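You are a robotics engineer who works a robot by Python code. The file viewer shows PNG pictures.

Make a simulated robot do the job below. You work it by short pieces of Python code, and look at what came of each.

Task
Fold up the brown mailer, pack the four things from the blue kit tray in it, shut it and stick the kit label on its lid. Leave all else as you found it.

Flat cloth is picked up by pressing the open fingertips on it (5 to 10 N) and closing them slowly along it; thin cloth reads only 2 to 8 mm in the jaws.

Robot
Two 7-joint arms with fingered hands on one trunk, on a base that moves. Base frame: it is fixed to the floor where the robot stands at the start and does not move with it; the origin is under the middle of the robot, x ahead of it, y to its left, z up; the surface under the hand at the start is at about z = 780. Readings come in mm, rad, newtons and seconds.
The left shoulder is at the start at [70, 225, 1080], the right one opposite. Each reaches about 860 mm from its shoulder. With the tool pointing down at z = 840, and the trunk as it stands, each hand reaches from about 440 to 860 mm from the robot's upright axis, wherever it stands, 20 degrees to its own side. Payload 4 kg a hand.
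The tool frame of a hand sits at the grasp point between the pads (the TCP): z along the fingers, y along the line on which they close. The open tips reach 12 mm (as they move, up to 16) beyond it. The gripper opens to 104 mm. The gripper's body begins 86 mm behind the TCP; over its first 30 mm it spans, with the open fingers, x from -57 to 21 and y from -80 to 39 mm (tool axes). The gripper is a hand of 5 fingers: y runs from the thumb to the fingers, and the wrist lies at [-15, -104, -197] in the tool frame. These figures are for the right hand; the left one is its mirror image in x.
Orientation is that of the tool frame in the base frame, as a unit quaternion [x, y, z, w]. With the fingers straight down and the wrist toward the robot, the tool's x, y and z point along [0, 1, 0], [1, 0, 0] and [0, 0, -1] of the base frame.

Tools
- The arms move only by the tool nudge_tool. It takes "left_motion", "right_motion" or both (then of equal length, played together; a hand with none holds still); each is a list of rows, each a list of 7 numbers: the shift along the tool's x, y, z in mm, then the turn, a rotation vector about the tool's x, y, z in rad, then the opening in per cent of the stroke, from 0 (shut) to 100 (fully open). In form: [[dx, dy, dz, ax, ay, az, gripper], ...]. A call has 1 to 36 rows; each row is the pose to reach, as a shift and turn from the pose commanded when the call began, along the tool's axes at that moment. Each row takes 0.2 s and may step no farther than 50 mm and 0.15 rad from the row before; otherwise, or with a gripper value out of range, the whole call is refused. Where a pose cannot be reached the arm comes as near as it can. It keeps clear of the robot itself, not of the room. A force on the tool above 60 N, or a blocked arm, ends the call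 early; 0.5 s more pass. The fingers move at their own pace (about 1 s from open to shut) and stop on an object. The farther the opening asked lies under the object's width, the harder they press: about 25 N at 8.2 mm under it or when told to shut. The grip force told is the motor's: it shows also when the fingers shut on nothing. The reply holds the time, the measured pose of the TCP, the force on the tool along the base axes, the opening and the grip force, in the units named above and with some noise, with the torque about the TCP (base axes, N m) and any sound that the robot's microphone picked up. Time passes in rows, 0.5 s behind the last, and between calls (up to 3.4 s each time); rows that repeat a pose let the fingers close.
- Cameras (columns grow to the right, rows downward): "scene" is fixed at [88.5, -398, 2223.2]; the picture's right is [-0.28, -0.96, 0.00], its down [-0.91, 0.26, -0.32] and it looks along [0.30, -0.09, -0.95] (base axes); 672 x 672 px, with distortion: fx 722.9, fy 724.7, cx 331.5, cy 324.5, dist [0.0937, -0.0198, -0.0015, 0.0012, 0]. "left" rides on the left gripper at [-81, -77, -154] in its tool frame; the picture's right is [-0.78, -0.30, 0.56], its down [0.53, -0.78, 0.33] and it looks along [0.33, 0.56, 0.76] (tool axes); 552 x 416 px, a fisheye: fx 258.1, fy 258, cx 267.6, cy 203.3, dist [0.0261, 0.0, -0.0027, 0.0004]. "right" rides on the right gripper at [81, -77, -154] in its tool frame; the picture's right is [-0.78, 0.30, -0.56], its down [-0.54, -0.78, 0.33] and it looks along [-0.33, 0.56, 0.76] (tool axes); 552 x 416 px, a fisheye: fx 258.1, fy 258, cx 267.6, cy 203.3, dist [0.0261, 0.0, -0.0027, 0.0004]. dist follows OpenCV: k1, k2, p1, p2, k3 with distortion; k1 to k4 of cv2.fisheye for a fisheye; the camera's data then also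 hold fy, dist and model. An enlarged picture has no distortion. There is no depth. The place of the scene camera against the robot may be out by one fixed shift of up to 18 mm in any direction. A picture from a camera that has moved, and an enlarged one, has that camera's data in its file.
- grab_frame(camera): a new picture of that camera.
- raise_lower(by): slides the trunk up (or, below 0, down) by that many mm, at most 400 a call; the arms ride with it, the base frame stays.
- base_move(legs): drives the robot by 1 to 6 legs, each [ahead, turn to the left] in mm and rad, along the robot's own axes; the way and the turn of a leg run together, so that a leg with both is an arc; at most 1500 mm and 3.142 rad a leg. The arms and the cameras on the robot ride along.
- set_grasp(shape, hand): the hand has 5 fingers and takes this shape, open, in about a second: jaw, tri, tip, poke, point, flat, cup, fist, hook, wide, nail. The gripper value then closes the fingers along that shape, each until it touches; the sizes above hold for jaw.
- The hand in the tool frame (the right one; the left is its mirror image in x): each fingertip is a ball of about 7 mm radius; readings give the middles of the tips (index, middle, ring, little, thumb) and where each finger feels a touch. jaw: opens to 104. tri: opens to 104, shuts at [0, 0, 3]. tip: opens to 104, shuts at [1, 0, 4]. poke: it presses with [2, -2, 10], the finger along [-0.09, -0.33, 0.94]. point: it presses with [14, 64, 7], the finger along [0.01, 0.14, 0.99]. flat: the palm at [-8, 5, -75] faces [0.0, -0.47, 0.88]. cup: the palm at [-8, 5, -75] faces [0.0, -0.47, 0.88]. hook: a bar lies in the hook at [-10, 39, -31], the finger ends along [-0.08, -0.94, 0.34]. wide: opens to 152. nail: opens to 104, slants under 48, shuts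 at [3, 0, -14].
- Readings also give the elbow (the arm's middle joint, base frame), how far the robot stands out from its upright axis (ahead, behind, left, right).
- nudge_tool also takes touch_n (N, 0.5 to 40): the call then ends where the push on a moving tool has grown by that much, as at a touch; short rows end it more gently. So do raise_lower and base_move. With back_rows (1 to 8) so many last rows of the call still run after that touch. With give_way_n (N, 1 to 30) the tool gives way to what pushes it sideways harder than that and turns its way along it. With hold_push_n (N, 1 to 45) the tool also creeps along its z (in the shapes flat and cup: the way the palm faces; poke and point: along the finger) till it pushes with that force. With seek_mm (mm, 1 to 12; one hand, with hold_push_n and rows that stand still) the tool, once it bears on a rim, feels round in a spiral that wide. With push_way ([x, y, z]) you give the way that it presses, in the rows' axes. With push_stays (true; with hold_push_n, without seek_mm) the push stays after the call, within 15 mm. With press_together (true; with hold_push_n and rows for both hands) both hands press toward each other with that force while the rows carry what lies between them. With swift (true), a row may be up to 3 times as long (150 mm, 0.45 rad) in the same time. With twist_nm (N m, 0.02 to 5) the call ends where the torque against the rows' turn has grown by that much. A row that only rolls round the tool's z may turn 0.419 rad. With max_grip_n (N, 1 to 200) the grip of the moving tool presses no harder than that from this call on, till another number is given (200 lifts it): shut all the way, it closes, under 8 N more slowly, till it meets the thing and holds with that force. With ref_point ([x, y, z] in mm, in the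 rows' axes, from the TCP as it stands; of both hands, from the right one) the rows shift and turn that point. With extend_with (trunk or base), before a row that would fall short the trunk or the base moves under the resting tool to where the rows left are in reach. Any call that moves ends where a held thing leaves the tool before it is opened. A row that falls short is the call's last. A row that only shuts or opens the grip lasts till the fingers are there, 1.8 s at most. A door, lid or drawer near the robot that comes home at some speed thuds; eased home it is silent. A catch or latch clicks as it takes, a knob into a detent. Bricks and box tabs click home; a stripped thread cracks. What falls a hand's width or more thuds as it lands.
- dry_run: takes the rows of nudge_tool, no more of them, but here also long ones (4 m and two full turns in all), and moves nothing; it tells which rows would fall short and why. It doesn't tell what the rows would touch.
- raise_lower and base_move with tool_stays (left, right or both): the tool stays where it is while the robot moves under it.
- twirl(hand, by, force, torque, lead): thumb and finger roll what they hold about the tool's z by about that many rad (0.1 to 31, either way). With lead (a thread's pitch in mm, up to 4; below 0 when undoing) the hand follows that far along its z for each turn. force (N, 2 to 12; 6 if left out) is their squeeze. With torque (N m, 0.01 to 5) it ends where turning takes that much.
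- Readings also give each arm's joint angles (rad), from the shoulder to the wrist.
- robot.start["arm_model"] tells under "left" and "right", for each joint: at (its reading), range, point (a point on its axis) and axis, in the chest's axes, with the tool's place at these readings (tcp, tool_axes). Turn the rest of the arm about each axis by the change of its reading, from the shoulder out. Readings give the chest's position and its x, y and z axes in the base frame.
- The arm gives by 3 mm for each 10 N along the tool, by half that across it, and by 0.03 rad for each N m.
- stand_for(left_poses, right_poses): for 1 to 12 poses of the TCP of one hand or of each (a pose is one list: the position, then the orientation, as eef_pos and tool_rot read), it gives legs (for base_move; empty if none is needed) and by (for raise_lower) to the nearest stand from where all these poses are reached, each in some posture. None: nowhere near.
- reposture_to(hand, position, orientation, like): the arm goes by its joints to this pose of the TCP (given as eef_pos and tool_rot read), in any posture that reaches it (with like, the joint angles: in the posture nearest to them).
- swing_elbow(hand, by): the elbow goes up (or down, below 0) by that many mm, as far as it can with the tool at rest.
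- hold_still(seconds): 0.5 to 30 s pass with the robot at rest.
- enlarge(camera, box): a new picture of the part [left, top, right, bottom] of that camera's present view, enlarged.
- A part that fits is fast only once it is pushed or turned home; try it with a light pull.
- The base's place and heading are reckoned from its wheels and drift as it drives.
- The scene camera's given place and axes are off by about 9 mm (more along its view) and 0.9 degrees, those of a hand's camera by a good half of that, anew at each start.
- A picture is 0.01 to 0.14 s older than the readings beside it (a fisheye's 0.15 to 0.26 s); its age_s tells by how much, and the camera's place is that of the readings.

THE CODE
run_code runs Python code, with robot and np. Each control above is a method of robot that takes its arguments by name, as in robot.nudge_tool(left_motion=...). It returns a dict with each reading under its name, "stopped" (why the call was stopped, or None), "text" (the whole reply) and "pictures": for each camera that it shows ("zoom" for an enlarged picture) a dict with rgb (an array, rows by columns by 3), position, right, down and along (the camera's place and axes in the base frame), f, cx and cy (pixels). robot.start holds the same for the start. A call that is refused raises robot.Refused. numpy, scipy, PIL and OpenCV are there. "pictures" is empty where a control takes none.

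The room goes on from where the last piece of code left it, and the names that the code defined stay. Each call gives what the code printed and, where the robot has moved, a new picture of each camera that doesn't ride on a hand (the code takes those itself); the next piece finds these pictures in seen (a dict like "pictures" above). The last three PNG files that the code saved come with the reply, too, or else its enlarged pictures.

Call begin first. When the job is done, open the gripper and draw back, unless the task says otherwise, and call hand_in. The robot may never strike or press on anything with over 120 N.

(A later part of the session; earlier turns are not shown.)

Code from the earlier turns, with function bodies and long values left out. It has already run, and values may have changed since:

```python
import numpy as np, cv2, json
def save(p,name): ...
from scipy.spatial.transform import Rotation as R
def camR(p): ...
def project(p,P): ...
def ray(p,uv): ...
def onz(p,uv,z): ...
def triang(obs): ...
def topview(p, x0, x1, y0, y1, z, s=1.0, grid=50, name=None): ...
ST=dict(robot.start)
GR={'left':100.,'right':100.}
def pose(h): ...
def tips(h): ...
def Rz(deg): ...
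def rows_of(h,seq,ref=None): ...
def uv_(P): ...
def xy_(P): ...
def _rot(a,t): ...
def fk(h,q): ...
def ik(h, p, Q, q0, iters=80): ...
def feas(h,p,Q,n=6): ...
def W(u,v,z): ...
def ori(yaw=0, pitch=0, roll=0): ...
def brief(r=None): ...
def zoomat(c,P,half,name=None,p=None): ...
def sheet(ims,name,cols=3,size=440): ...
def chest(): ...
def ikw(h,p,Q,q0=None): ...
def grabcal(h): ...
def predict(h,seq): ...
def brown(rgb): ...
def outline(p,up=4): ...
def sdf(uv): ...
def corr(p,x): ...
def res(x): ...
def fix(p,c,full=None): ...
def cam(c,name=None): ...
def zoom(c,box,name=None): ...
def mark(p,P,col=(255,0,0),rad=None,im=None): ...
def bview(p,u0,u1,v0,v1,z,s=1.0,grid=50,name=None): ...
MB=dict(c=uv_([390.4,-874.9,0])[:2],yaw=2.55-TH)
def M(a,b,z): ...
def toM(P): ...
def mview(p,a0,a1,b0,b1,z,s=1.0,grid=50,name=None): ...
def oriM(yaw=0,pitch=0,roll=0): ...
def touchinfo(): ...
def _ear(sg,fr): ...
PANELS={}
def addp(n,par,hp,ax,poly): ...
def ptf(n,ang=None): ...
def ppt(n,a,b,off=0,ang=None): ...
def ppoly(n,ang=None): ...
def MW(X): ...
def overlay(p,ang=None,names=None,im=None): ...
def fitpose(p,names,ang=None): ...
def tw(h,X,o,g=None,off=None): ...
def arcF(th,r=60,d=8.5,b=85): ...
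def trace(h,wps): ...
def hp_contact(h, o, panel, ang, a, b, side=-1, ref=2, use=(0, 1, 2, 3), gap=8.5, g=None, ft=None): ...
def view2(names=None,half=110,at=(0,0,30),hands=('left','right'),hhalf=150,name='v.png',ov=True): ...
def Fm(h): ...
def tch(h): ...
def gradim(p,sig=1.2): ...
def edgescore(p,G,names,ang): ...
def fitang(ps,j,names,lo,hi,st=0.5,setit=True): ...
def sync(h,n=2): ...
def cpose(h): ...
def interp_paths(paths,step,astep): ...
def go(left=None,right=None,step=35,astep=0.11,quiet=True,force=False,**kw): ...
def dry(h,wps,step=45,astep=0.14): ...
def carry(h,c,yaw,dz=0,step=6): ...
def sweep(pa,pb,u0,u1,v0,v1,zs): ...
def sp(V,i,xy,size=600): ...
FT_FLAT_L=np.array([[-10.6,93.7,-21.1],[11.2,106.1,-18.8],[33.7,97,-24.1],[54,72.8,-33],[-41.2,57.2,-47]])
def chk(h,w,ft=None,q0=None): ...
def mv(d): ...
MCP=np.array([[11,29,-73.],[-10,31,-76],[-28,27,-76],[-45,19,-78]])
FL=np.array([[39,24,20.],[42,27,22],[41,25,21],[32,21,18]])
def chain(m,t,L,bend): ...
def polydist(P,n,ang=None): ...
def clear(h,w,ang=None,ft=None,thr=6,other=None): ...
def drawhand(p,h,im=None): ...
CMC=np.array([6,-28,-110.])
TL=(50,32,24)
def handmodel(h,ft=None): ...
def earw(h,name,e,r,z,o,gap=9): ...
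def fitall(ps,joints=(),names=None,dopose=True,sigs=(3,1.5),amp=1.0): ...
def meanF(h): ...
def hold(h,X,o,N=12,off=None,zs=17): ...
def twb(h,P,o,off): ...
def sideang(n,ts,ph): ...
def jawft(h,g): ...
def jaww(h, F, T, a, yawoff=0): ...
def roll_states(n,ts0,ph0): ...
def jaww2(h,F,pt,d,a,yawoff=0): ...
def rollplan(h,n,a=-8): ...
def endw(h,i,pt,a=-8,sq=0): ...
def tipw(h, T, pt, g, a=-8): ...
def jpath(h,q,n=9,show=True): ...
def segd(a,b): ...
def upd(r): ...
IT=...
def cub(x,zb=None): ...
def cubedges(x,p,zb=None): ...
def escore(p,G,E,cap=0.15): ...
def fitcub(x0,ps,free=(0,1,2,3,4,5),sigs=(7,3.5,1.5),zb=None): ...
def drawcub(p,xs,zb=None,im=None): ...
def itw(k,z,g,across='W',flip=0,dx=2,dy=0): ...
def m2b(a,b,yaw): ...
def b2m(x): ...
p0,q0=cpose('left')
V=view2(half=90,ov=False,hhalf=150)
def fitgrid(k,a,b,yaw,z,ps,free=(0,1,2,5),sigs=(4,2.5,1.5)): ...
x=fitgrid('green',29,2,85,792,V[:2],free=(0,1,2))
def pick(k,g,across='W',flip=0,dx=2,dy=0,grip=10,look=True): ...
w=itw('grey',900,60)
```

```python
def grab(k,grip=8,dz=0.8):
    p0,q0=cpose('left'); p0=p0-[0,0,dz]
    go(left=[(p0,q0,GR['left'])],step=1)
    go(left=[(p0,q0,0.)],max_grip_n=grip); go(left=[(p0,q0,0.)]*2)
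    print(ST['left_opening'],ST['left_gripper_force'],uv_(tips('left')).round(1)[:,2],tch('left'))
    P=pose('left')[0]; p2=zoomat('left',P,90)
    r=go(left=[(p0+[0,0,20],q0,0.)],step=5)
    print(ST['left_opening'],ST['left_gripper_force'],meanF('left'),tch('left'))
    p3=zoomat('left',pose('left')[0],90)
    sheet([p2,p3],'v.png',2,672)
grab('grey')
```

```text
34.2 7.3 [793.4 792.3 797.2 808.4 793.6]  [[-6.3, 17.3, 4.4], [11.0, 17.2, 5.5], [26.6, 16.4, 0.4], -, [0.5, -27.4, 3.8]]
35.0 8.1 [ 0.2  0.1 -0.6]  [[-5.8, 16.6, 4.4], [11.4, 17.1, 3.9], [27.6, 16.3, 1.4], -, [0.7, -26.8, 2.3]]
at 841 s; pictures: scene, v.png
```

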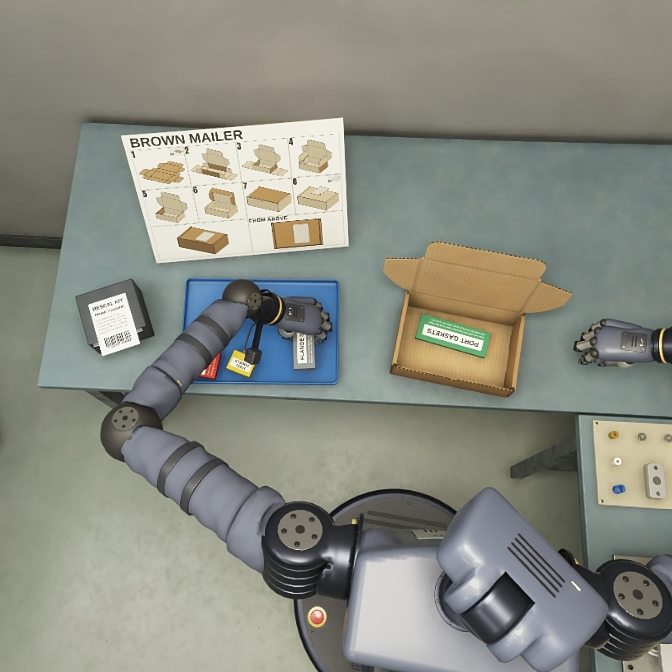

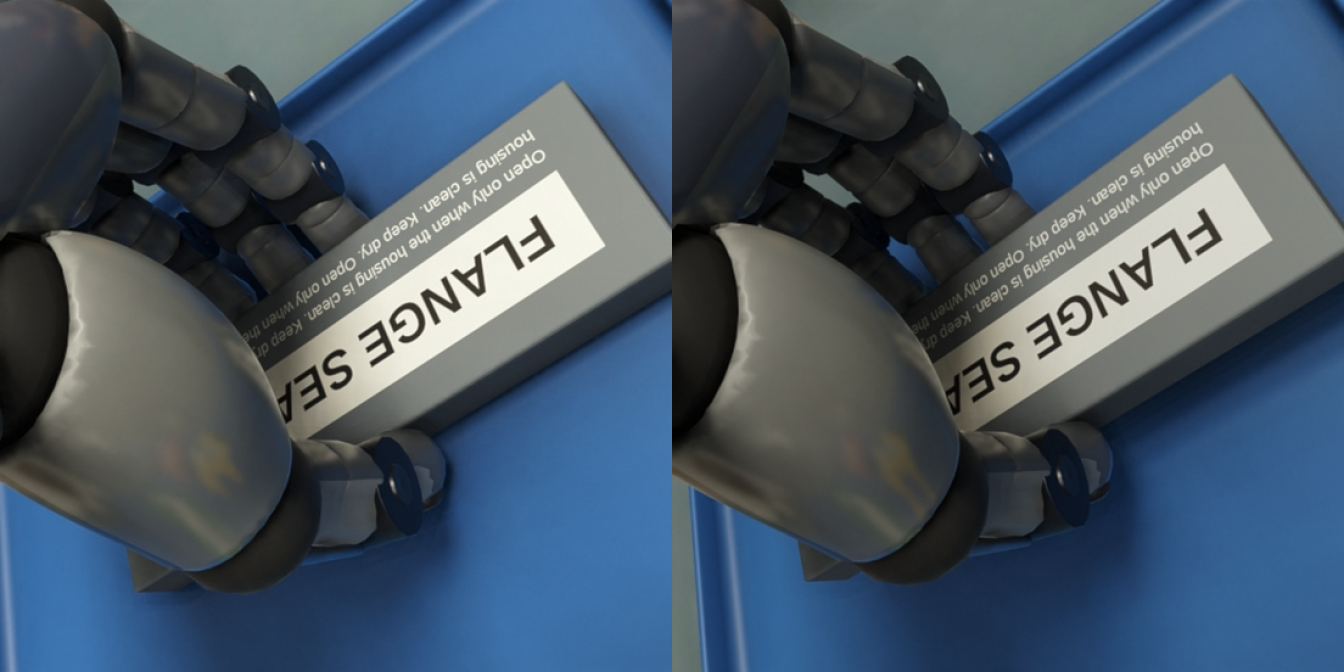

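```python
o=oriM(-4,0.8,0); p0,q0=cpose('left')
print(clear('left',(MW((29,2,23)),o,47.),ft=jawft('left',47),thr=6))
wps=[(p0+[0,0,75],q0,0.),(MW((-12,290,118)),oriM(-30,0.8,0),0.),(MW((-10,200,118)),o,0.),(MW((10,2,115)),o,0.),(MW((27,2,88)),o,0.)]
r=go(left=wps,step=20,astep=0.09)
print(ST['left_opening'],tch('left'))
if not r['stopped']:
    r=go(left=[(MW((29,2,33)),o,0.)],step=10,touch_n=2.5)
    if not r['stopped']: r=go(left=[(MW((29,2,16)),o,0.)],step=2,touch_n=1.5)
print(toM(pose('left')[0]),toM(tips('left')).round(1),meanF('left'))
V=view2(half=90,ov=False,hhalf=150)
```

```text
{'B:m0': -5, 'B:m1': -5, 'B:r0': -5, 'B:r1': -5, 'B:r2': -4, 'B:m2': -3, 'lid:r0': 1, 'B:i2': 2, 'B:i1': 2, 'B:i0': 2, 'lid:r1': 2, 'lid:m0': 2, 'B:l2': 3, 'B:l1': 3, 'lid:m1': 4}
34.9  [[-6.3, 17.2, 4.4], [10.8, 16.9, 4.0], [28.1, 16.1, -0.6], -, [-0.2, -27.1, 3.0]]
STOPPED: stopped in row 7 (left hand): the force on the tool changed by as much as was asked; the commanded pose now li
[27.28  2.44 25.  ] [[50.5 -5.2 21.4]
 [49.5 13.2 20.8]
 [50.9 27.2 24.9]
 [46.5 44.1 36.4]
 [-4.3  5.7 22.2]] [ 0.4 -0.2 -0. ]
at 853 s; pictures: scene, v.png
```

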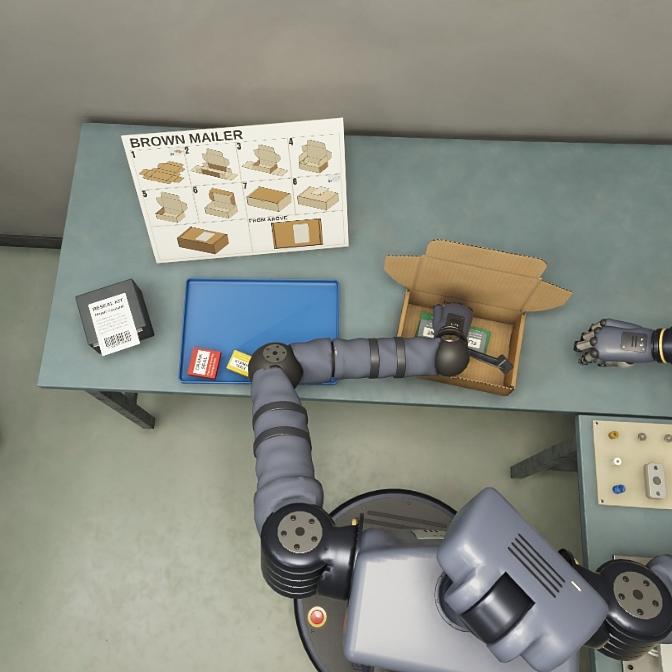

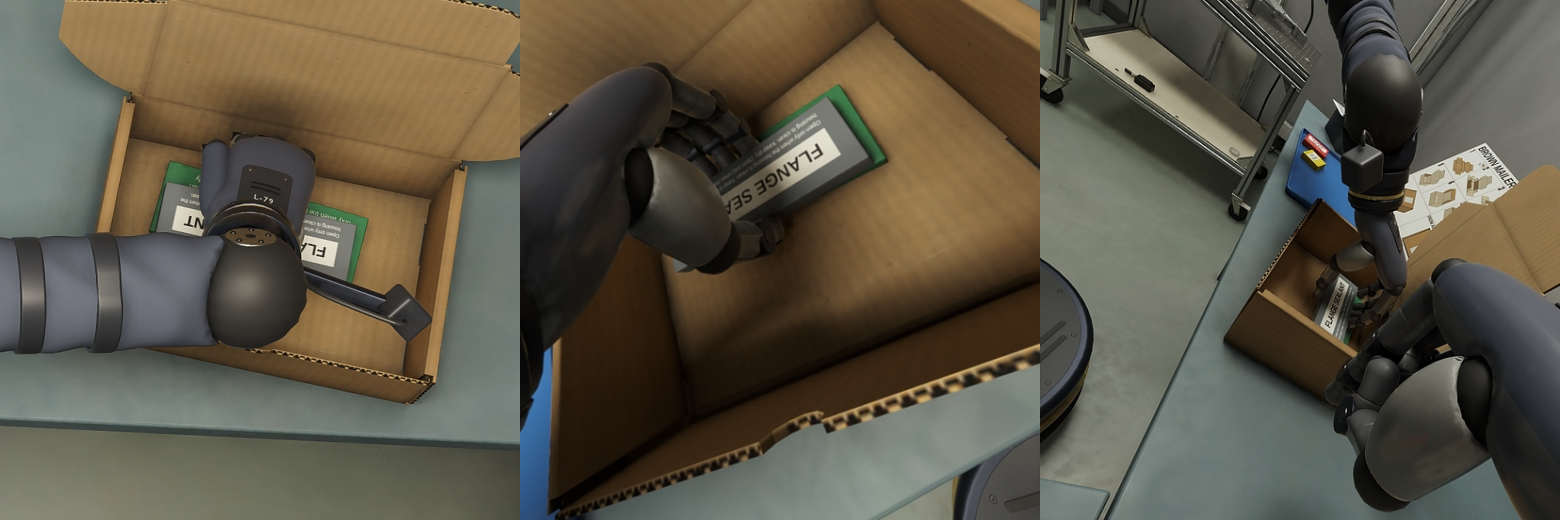

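```python
p0,q0=cpose('left')
go(left=[(p0,q0,44.)]); go(left=[(p0,q0,44.)]); print(ST['left_opening'],tch('left'),meanF('left'))
go(left=[(p0+[0,0,16],q0,44.),(p0+mv([-12,0,30]),q0,44.)],step=6)
go(left=[(MW((-15,0,90)),oriM(-10,8,0),44.),(MW((-25,60,125)),oriM(-25,12,0),44.),(MW((-25,200,125)),oriM(-50,8,0),60.)],step=20)
V=view2(half=90,ov=False,hhalf=150)
fitall(V,joints=('F','B','lid'))
fitgrid('green',29,4,85,792,V[:2],free=(0,1,2)); fitgrid('grey',20,4,85,807,V[:2],free=(0,1,2))
sheet([drawcub(p,[IT['grey'],IT['green']],im=overlay(p,names=['base','F','B'])) for p in V[:2]],'v.png',2,600)
```

```text
45.1  [-, [12.4, 61.0, -33.8], -, -, -] [-0.4 -0.3 -0.3]
pose [ 627.5 -569.7] -10.27 {'F': 89.5, 'B': 84.1, 'lid': 2.5}
green [28.9  7.2 11.7 88.4]
grey [18.1 -1.9 26.7 88.6]
at 861 s; pictures: scene, v.png
```

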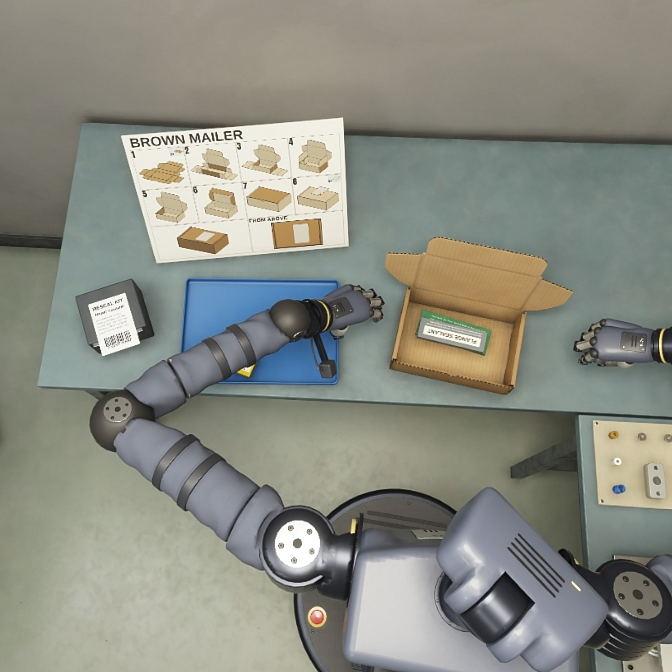

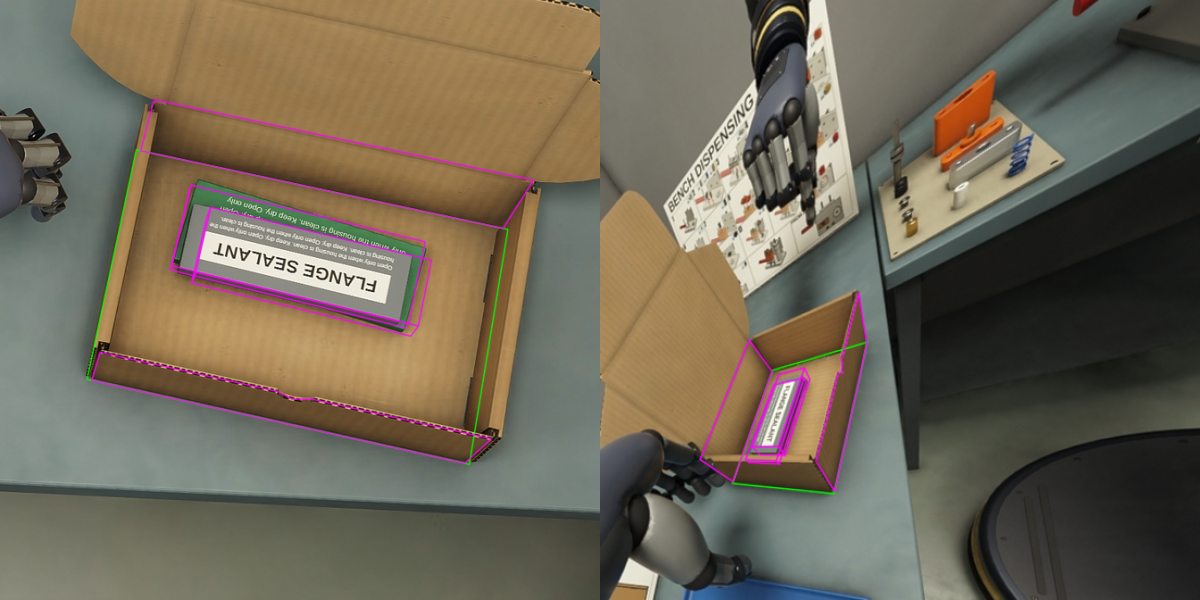

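```python
o=oriM(-3,15,0)
print(clear('left',(MW((-32,0,15)),o,0.),ft=jawft('left',0),thr=8),clear('left',(MW((0,0,15)),o,0.),ft=jawft('left',0),thr=8))
go(left=[(MW((-25,60,125)),oriM(-25,12,0),0.),(MW((-26,0,95)),o,0.)],step=25)
r=go(left=[(MW((-28,0,16)),o,0.)],step=8,touch_n=2)
print(toM(tips('left')).round(1))
if not r['stopped']:
    r=go(left=[(MW((1,0,16)),o,0.)],step=3,touch_n=3)
    print(toM(tips('left')).round(1))
    go(left=[(MW((-15,0,22)),o,0.),(MW((-26,0,95)),o,0.),(MW((-25,60,125)),oriM(-25,12,0),0.),(MW((-25,200,125)),oriM(-50,8,0),60.)],step=20)
V=view2(half=90,ov=False,hhalf=150)
fitall(V,joints=('F','B','lid'))
sheet([overlay(p,names=['base','F','B']) for p in V[:2]],'v.png',2,600)
```

```text
{'F:t0': -5, 'base:t2': 0, 'table:t2': 2, 'base:i2': 3, 'base:m2': 3, 'F:t1': 3, 'table:i2': 5, 'table:m2': 5, 'base:r2': 8} {'base:t2': 0, 'table:t2': 2, 'base:i2': 3, 'base:m2': 3, 'table:i2': 5, 'table:m2': 5, 'base:r2': 8}
[[-21.4  -6.3  15.1]
 [-23.    9.7  14.9]
 [-21.8  26.1  18.9]
 [-21.5  42.9  30. ]
 [-31.   -0.5  14.1]]
[[ 6.1 -7.3 16. ]
 [ 4.5  8.7 15.8]
 [ 5.7 25.1 19.8]
 [ 6.  41.9 30.9]
 [-3.6 -1.5 15. ]]
pose [ 626.  -567.4] -10.63 {'F': 88.2, 'B': 83.6, 'lid': 3.4}
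at 873 s; pictures: scene, v.png
```

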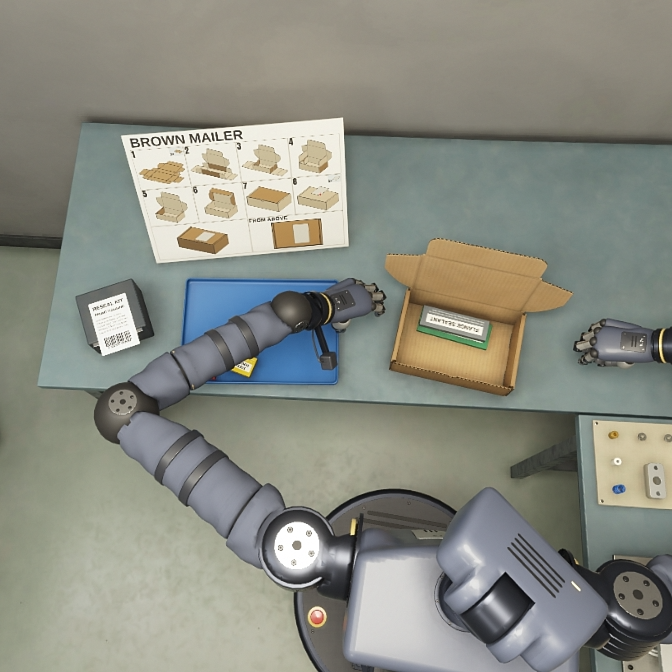

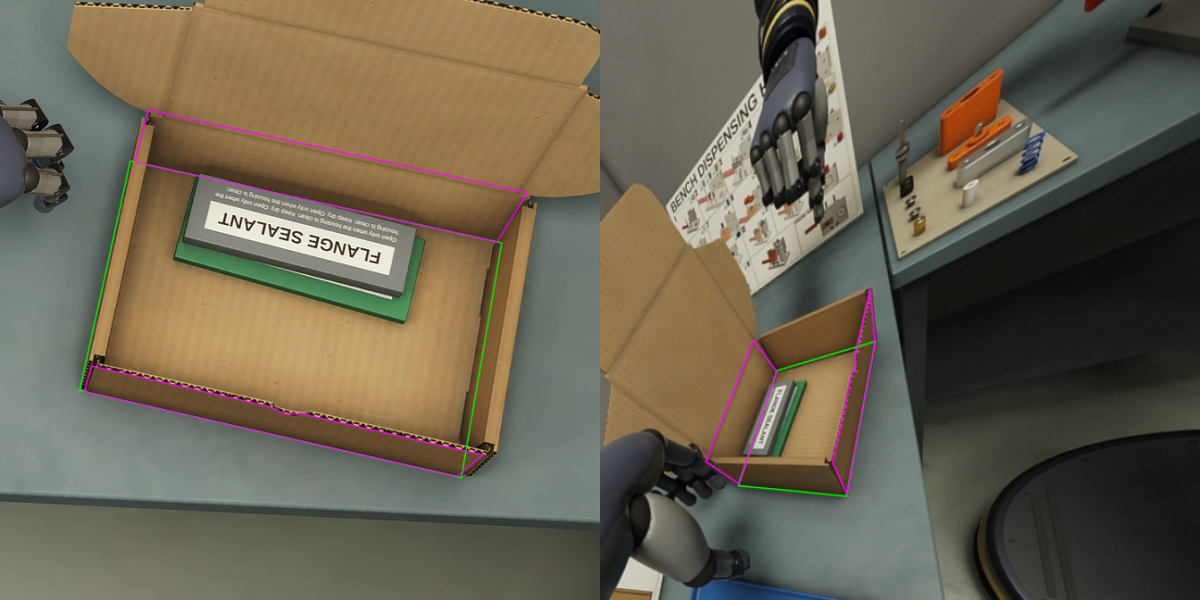

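```python
fitgrid('green',34,6,88,792,V[:2],free=(0,1,2),sigs=(2.5,1.5))
w=itw('yellow',900,64,'L',-180,2,-4); trace('left',[w])
go(left=[w],step=25)
pick('yellow',64,'L',-180,2,-4)
```

```text
green [38.9  4.7 11.7 87. ]
[ 626. -329.  904.] [ 1.46  1.24 -1.7   1.92  1.87 -0.68 -0.62] 0.001 [ 369.    0. 1154.] [ 592. -206. 1088.]
[ 614. -290.  904.] [ 1.43  1.3  -1.66  1.86  2.05 -0.82 -0.93] 0.001 [ 351.   10. 1154.] [ 598. -168. 1090.]
[ 602. -251.  903.] [ 1.42  1.35 -1.64  1.79  2.15 -0.98 -1.18] 0.0 [ 337.   16. 1156.] [ 603. -132. 1092.]
[ 589. -211.  902.] [ 1.42  1.38 -1.63  1.72  2.2  -1.15 -1.39] 0.0 [ 327.   20. 1157.] [ 608.  -99. 1094.]
[ 577. -172.  901.] [ 1.42  1.4  -1.63  1.64  2.21 -1.3  -1.57] 0.0 [ 321.   22. 1158.] [ 611.  -68. 1096.]
[ 565. -133.  900.] [ 1.43  1.42 -1.63  1.57  2.2  -1.45 -1.74] 0.0 [ 316.   24. 1159.] [ 613.  -39. 1097.]
STOPPED: stopped in row 10 (left hand): the force on the tool changed by as much as was asked; the commanded pose now l
tips z [792.8 791.8 796.9 809.8 792.8] [ 0.1 -0.3 -0.2]
at 881 s; pictures: scene, v.png
```

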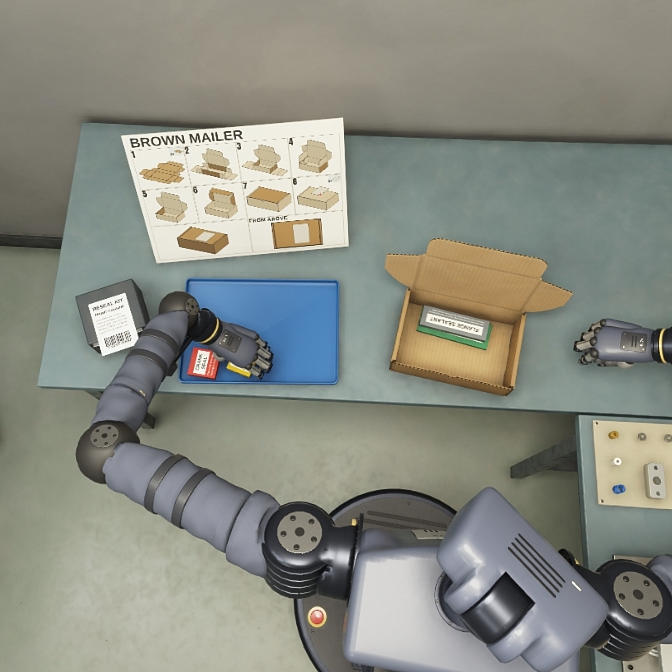

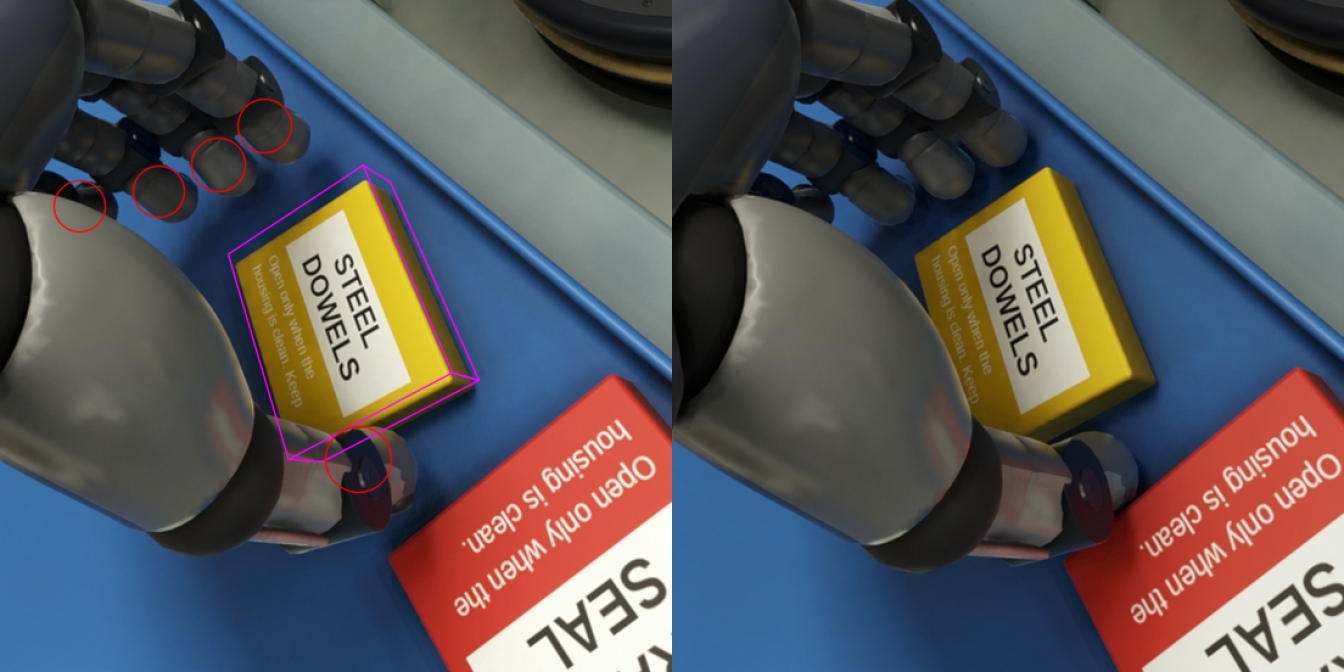

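```python
grab('yellow',grip=8)
o=oriM(-90,0.8,0)
print(ST['left_fingertips'])
for b in (-30,-36,-42): print(b,clear('left',(MW((-32,b,14)),o,58.),ft=jawft('left',58),thr=8))
chk('left',(MW((-32,-36,14)),o,0.))
```

```text
43.1 8.3 [792.7 792.8 796.7 808.5 793.1]  [[-6.9, 21.4, 5.7], [11.1, 20.3, 3.7], [26.3, 19.4, 0.9], -, [-1.2, -34.8, 4.9]]
42.1 7.7 [-0.1 -0.1 -0.3]  [[-6.4, 19.9, 4.0], [11.1, 18.5, 3.9], [25.5, 19.0, 0.9], -, [0.1, -33.6, 3.4]]
[[-5.9, 25.1, 3.7], [11.4, 24.4, 5.1], [27.9, 23.6, -0.2], [42.9, 18.8, -11.5], [0.2, -38.5, 2.7]]
-30 {'base:t2': 1, 'base:m2': 1, 'base:i2': 2, 'table:t2': 3, 'table:m2': 3, 'table:i2': 4, 'base:r2': 5, 'table:r2': 7}
-36 {'base:t2': 1, 'base:m2': 1, 'base:i2': 2, 'table:t2': 3, 'table:m2': 3, 'table:i2': 4, 'base:r2': 5, 'table:r2': 7}
-42 {'base:t2': 1, 'base:m2': 1, 'base:i2': 2, 'table:t2': 3, 'table:m2': 3, 'table:i2': 4, 'base:r2': 5, 'table:r2': 7}
  q [ 1.26  0.4  -1.69  1.5   1.72 -0.76 -0.71] e 0.0 elb [ 516. -215. 1074.] wrist [ 622. -494.  990.] camM [-113.   43.  167.] tips [[-38, -61, 11], [-21, -60, 9], [-4, -60, 15], [11, -55, 26], [-32, 2, 11]]
at 886 s; pictures: scene, v.png
```

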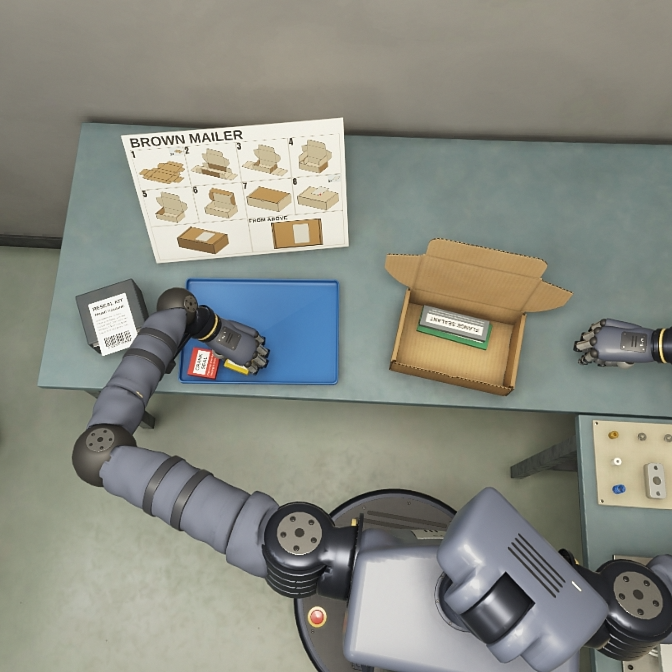

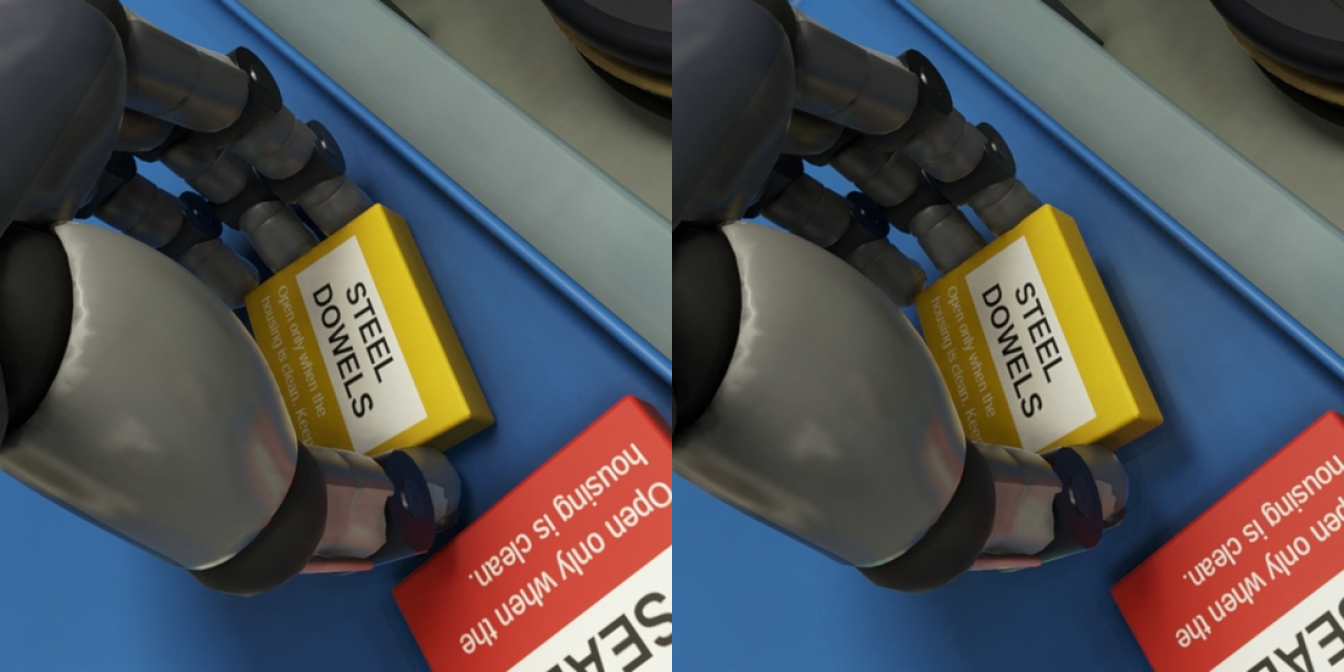

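```python
def place(a,b,gopen,zt=4):
    o=oriM(-90,0.8,0); p0,q0=cpose('left')
    c=clear('left',(MW((a,b,16)),o,gopen),ft=jawft('left',gopen),thr=2); print(c)
    assert not any(k[0] in 'FBIS' and v<0 for k,v in c.items())
    wps=[(p0+[0,0,75],q0,0.),(MW((-30,200,115)),o,0.),(MW((a,b,112)),o,0.)]
    r=go(left=wps,step=25,astep=0.09); print(ST['left_opening'],tch('left'))
    if r['stopped']: return
    r=go(left=[(MW((a,b,26)),o,0.)],step=12,touch_n=2.5)
    if r['stopped']: return
    r=go(left=[(MW((a,b,zt)),o,0.)],step=2,touch_n=1.5)
    print(toM(pose('left')[0]),toM(tips('left')).round(1)[:,2])
    if pose('left')[0][2]-780.3<19:
        p0,q0=cpose('left'); go(left=[(p0,q0,gopen)]); go(left=[(p0,q0,gopen)]); print(ST['left_opening'],tch('left'))
        go(left=[(p0+[0,0,20],q0,gopen)],step=6); go(left=[(p0+[0,0,100],q0,gopen)],step=20)
place(-33,-48,54.)
V=view2(half=90,ov=False,hhalf=150)
```

```text
{}
42.1  [[-5.8, 18.5, 4.4], [11.4, 19.0, 3.8], [26.7, 18.6, 1.4], -, [-0.4, -33.0, 3.5]]
STOPPED: stopped in row 7 (left hand): the force on the tool changed by as much as was asked; the commanded pose now li
[-34.05 -47.9   15.1 ] [10.6 11.2 15.1 26.9 11.4]
STOPPED: stopped in row 1 (left hand): the held thing left the tool; the commanded pose is now the measured one
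57.2
at 904 s; pictures: scene, v.png
```

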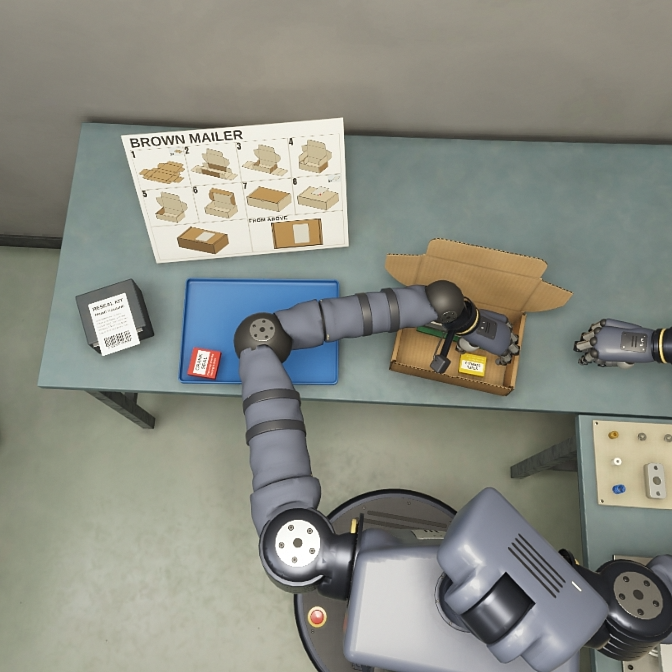

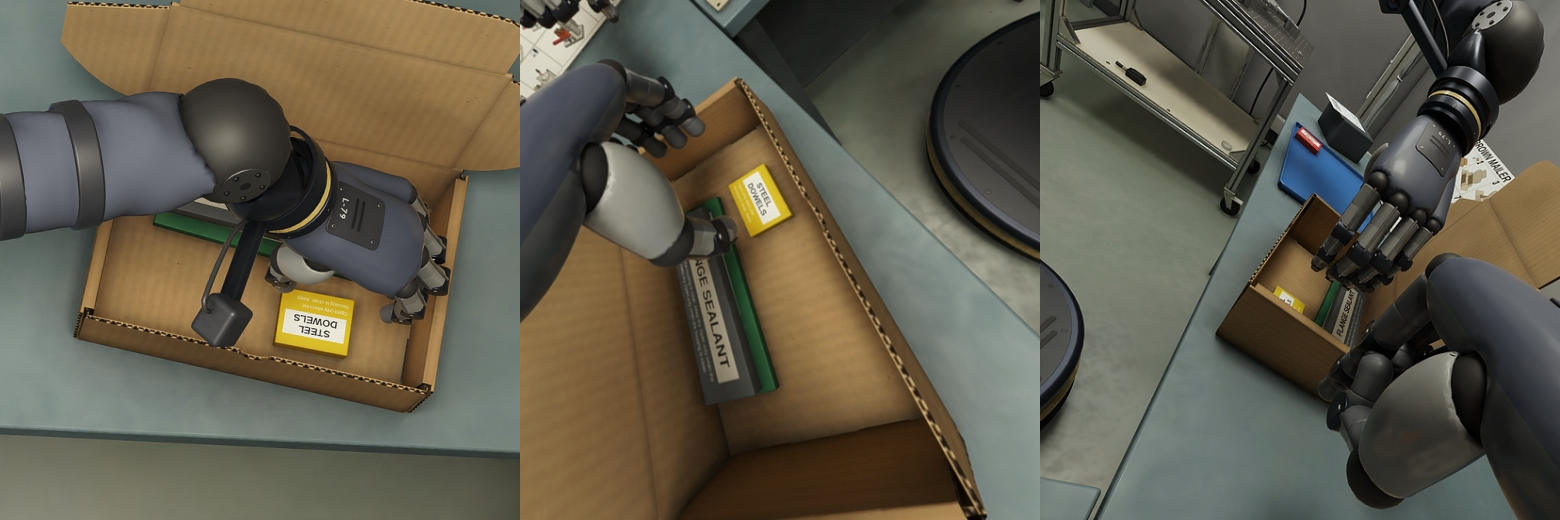

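```python
w=itw('red',900,70,'W',0,2,-5)
go(left=[(MW((-30,200,120)),oriM(-90,0,0),70.),w],step=30)
upd(robot.hold_still(seconds=0.5))
p=zoomat('left',W(*IT['red'][:2],795),80); s=zoomat('scene',W(*IT['red'][:2],795),40)
x=fitcub(IT['red'],[p,s],free=(0,1,2),sigs=(3,1.5)); print(x.round(1),IT['red'].round(1))
pick('red',70,'W',0,2,-5)
```

```text
[565.7 -51.4  -7.1  58.   58.8 797.5] [565.3 -52.5  -7.   58.   58.8 797.5]
STOPPED: stopped in row 10 (left hand): the force on the tool changed by as much as was asked; the commanded pose now l
tips z [791.4 792.6 796.2 809.1 791.6] [ 0.9 -1.   0.3]  [-, -, -, -, [-3.9, -53.3, 3.1]]
at 914 s; pictures: scene, v.png
```

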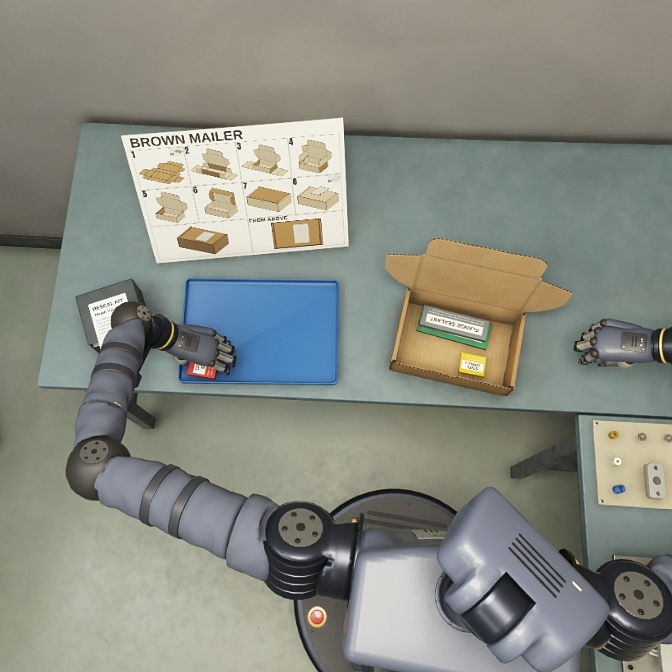

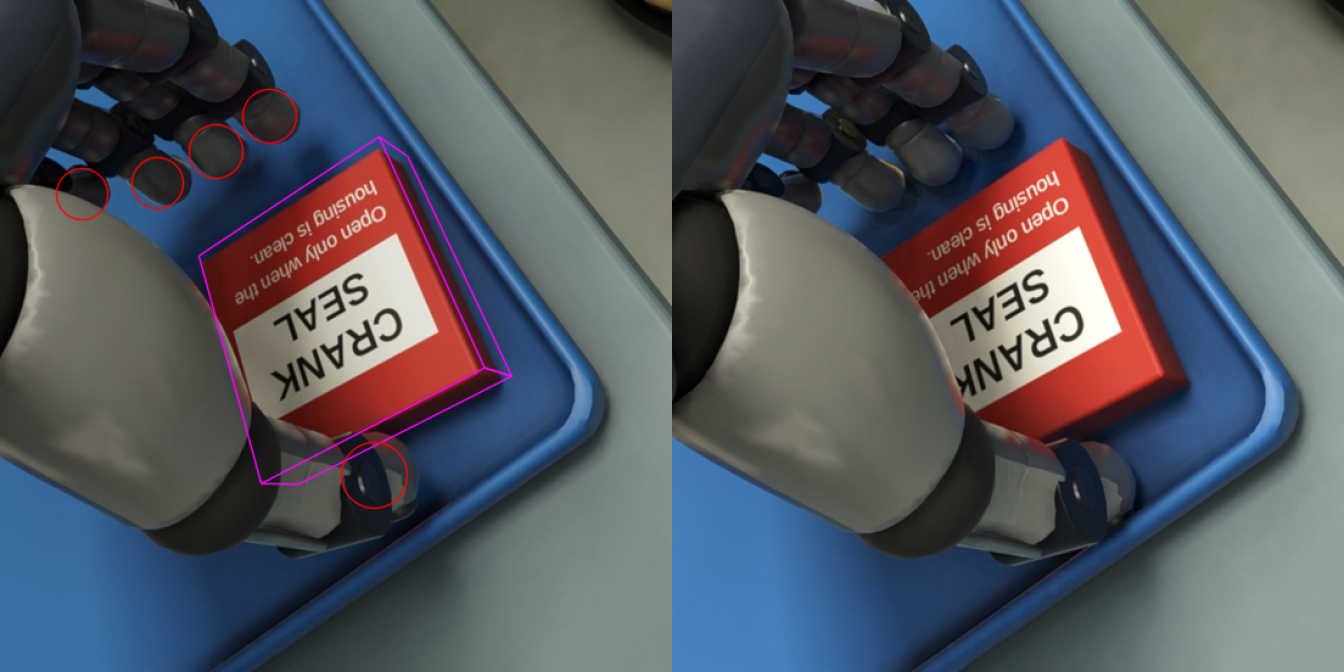

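```python
p0,q0=cpose('left'); go(left=[(p0+W(0,-2,0),q0,70.)],step=1)
grab('red',grip=8,dz=0.0)
print(ST['left_fingertips'])
V=view2(half=90,ov=False,hhalf=150,hands=('right',),name='x.png'); fitall(V,joints=('F','B'))
for k,a,b,y,z in (('yellow',-31,-41,95,795.5),('green',38,5,87,792),('grey',42,5,87,807)): fitgrid(k,a,b,y,z,V[:1],free=(0,1,2),sigs=(2.5,1.5))
sheet([drawcub(V[0],[IT[k] for k in('yellow','green','grey')],im=overlay(V[0],names=['F','B']))],'x.png',1,672)
```

```text
52.7 7.7 [792.7 792.2 796.4 808.9 793.1]  [[-5.9, 27.9, 4.2], [10.4, 27.8, 4.7], [27.2, 26.9, 0.5], -, [-0.4, -30.5, 4.2]]
52.6 7.5 [-0.1  0.2 -0.2]  [[-6.2, 28.3, 4.8], [10.5, 28.0, 4.2], [27.9, 27.3, 0.2], -, [0.8, -30.6, 3.4]]
[[-6.5, 33.3, 4.1], [10.9, 32.9, 4.5], [28.2, 33.1, 0.2], [42.8, 42.9, -12.3], [-0.1, -35.3, 3.1]]
pose [ 625.8 -569.1] -10.7 {'F': 91.0, 'B': 83.6}
yellow [-29.3 -43.6  15.2  92.1]
green [38.8  6.5 11.7 87. ]
grey [46.6  9.  26.7 88.2]
at 920 s; pictures: scene, v.png, x.png
```

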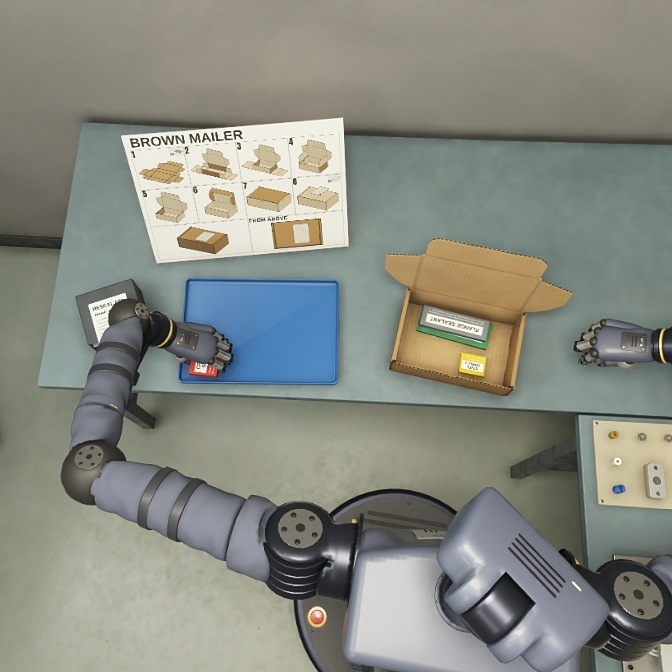

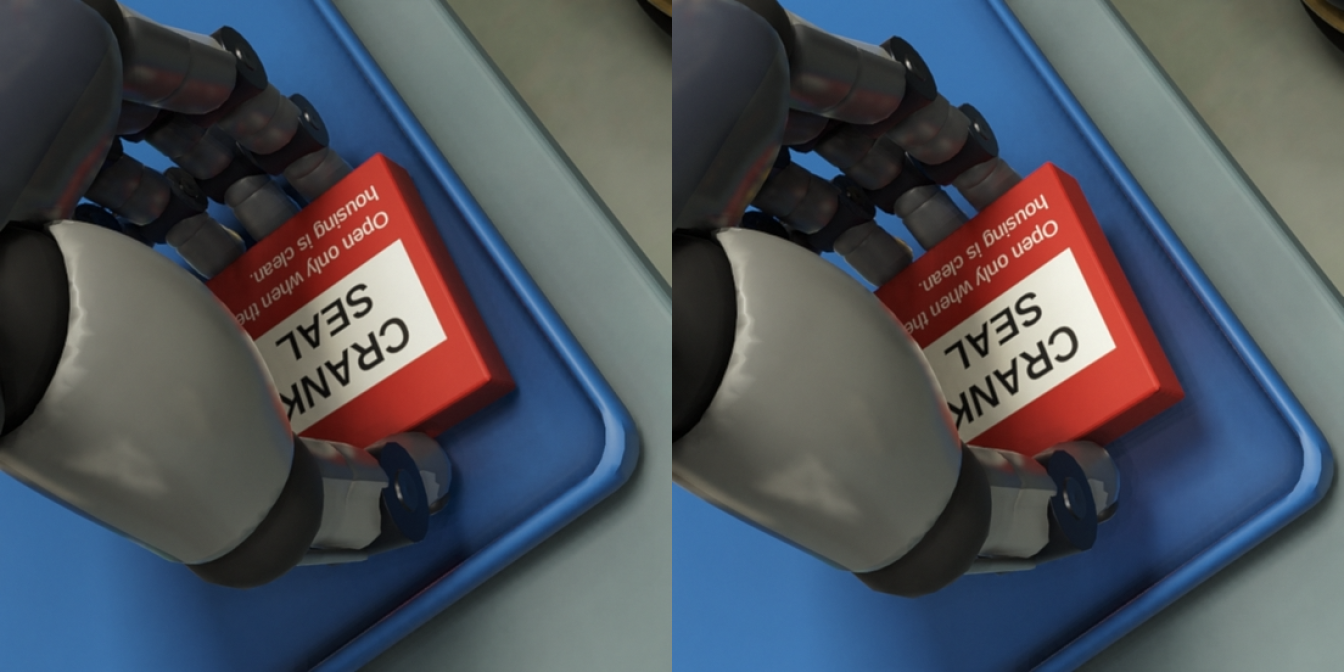

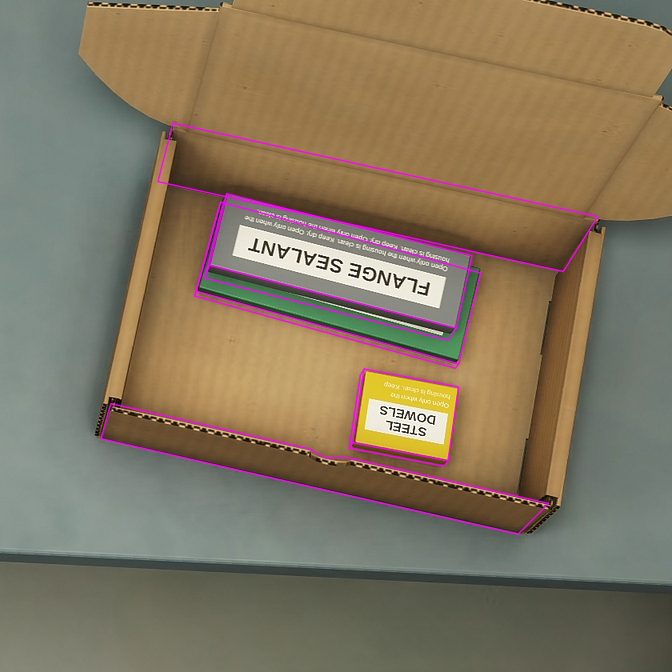

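```python
place(-28,38,62.)
V=view2(half=90,ov=False,hhalf=150)
```

```text
{}
52.4  [[-5.7, 27.5, 4.4], [10.5, 27.4, 3.5], [27.0, 27.0, 0.0], -, [-0.2, -29.4, 3.4]]
STOPPED: stopped in row 8 (left hand): the force on the tool changed by as much as was asked; the commanded pose now li
[-28.55  37.81  16.3 ] [12.8 12.5 17.6 29.6 12.7]
64.9  [-, -, -, -, [-3.4, -47.4, 10.4]]
at 937 s; pictures: scene, v.png
```

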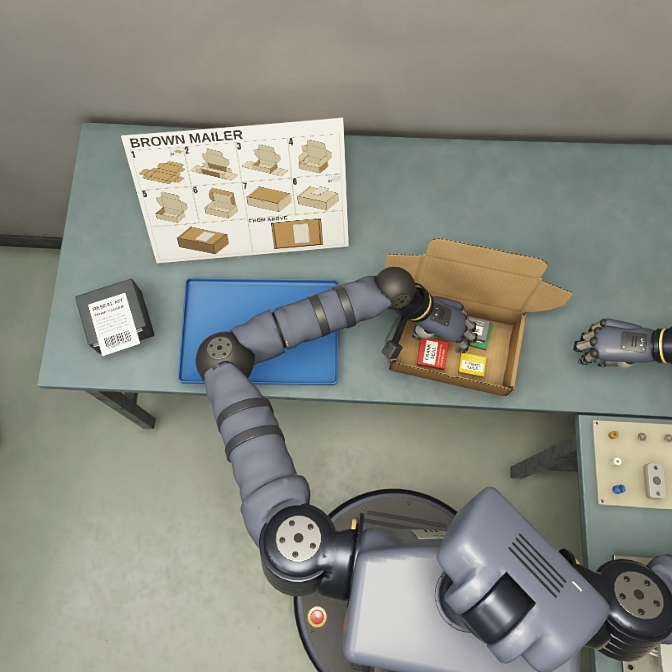

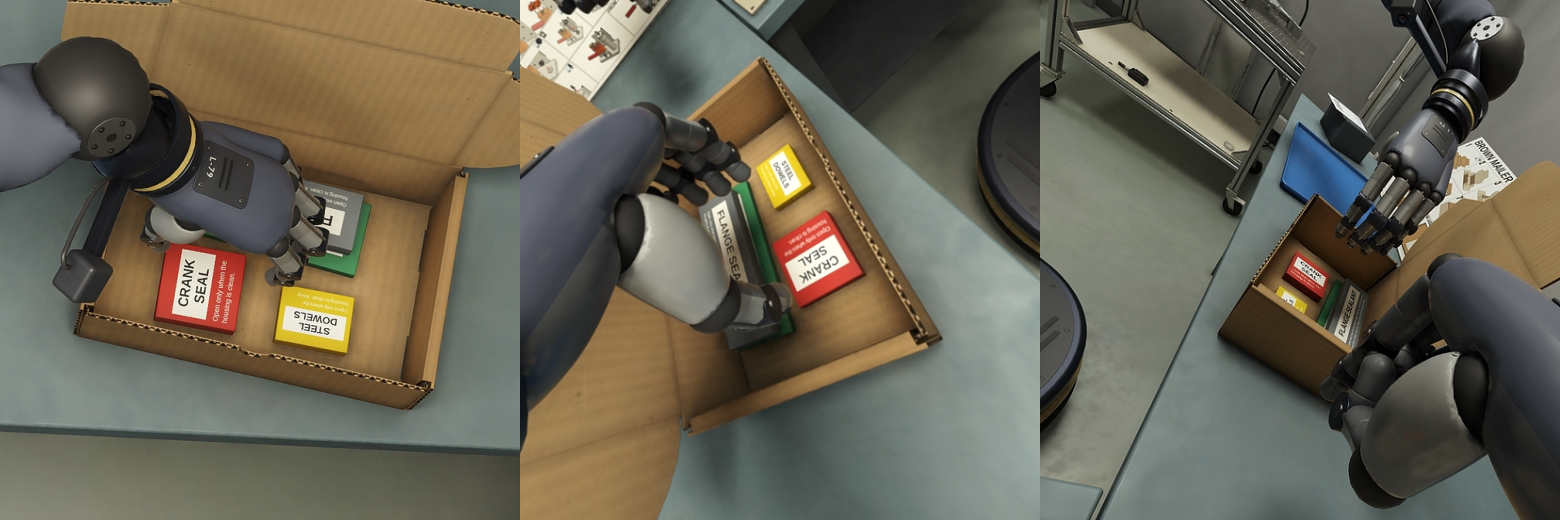

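```python
go(left=[(MW((-25,215,135)),oriM(-90,5,0),62.)],step=25)
V=view2(half=105,at=(40,0,100),ov=False,hhalf=190)
fitall(V,joints=('F','B','lid','wL','wR','T'))
for n in ('B','lid','T','wL','wR','F'): print(n,PANELS[n])
print(FT_FLAT_L, MCP, FL, CMC, TL)
sheet([overlay(p) for p in V],'v.png',3,600)
```

```text
pose [ 625.4 -567.4] -10.57 {'F': 91.6, 'B': 83.7, 'lid': 2.0, 'wL': 3.1, 'wR': 7.1, 'T': 1.3}
B ('base', array([78.,  0.,  1.]), array([ 0., -1.,  0.]), array([[  78. , -117.5,    1. ],
       [  78. ,  117.5,    1. ],
       [ 153. ,  117.5,    1. ],
       [ 153. , -117.5,    1. ]]))
lid ('B', array([153.,   0.,   1.]), array([ 0., -1.,  0.]), array([[ 153. , -109.5,    1. ],
       [ 153. ,  109.5,    1. ],
       [ 304.5,  109.5,    1. ],
       [ 304.5, -109.5,    1. ]]))
T ('lid', array([304.5,   0. ,   1. ]), array([ 0., -1.,  0.]), array([[ 304.5, -104.5,    1. ],
       [ 304.5,  104.5,    1. ],
       [ 352. ,  104.5,    1. ],
       [ 366. ,   98. ,    1. ],
       [ 373. ,   83. ,    1. ],
       [ 373. ,  -83. ,    1. ],
       [ 366. ,  -98. ,    1. ],
       [ 352. , -104.5,    1. ]]))
wL ('lid', array([  0. , 109.5,   1. ]), array([1., 0., 0.]), array([[156. , 109.5,   1. ],
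       [160. , 126. ,   1. ],
       [172. , 143. ,   1. ],
       [194. , 160. ,   1. ],
       [220. , 175. ,   1. ],
       [275. , 175. ,   1. ],
       [298. , 109.5,   1. ]]))
wR ('lid', array([   0. , -109.5,    1. ]), array([-1.,  0.,  0.]), array([[ 156. , -109.5,    1. ],
       [ 160. , -126. ,    1. ],
       [ 172. , -143. ,    1. ],
       [ 194. , -160. ,    1. ],
       [ 220. , -175. ,    1. ],
       [ 275. , -175. ,    1. ],
       [ 298. , -109.5,    1. ]]))
F ('base', array([-78.,   0.,   1.]), array([0., 1., 0.]), array([[ -78. , -117.5,    1. ],
       [ -78. ,  117.5,    1. ],
       [-152. ,  117.5,    1. ],
       [-152. ,   10. ,    1. ],
       [-142. ,    0. ,    1. ],
       [-152. ,  -10. ,    1. ],
       [-152. , -117.5,    1. ]]))
[[-10.6  93.7 -21.1]
 [ 11.2 106.1 -18.8]
 [ 33.7  97.  -24.1]
 [ 54.   72.8 -33. ]
 [-41.2  57.2 -47. ]] [[ 11.  29. -73.]
 [-10.  31. -76.]
 [-28.  27. -76.]
 [-45.  19. -78.]] [[39. 24. 20.]
 [42. 27. 22.]
 [41. 25. 21.]
 [32. 21. 18.]] [   6.  -28. -110.] (50, 32, 24)
at 939 s; pictures: scene, v.png
```

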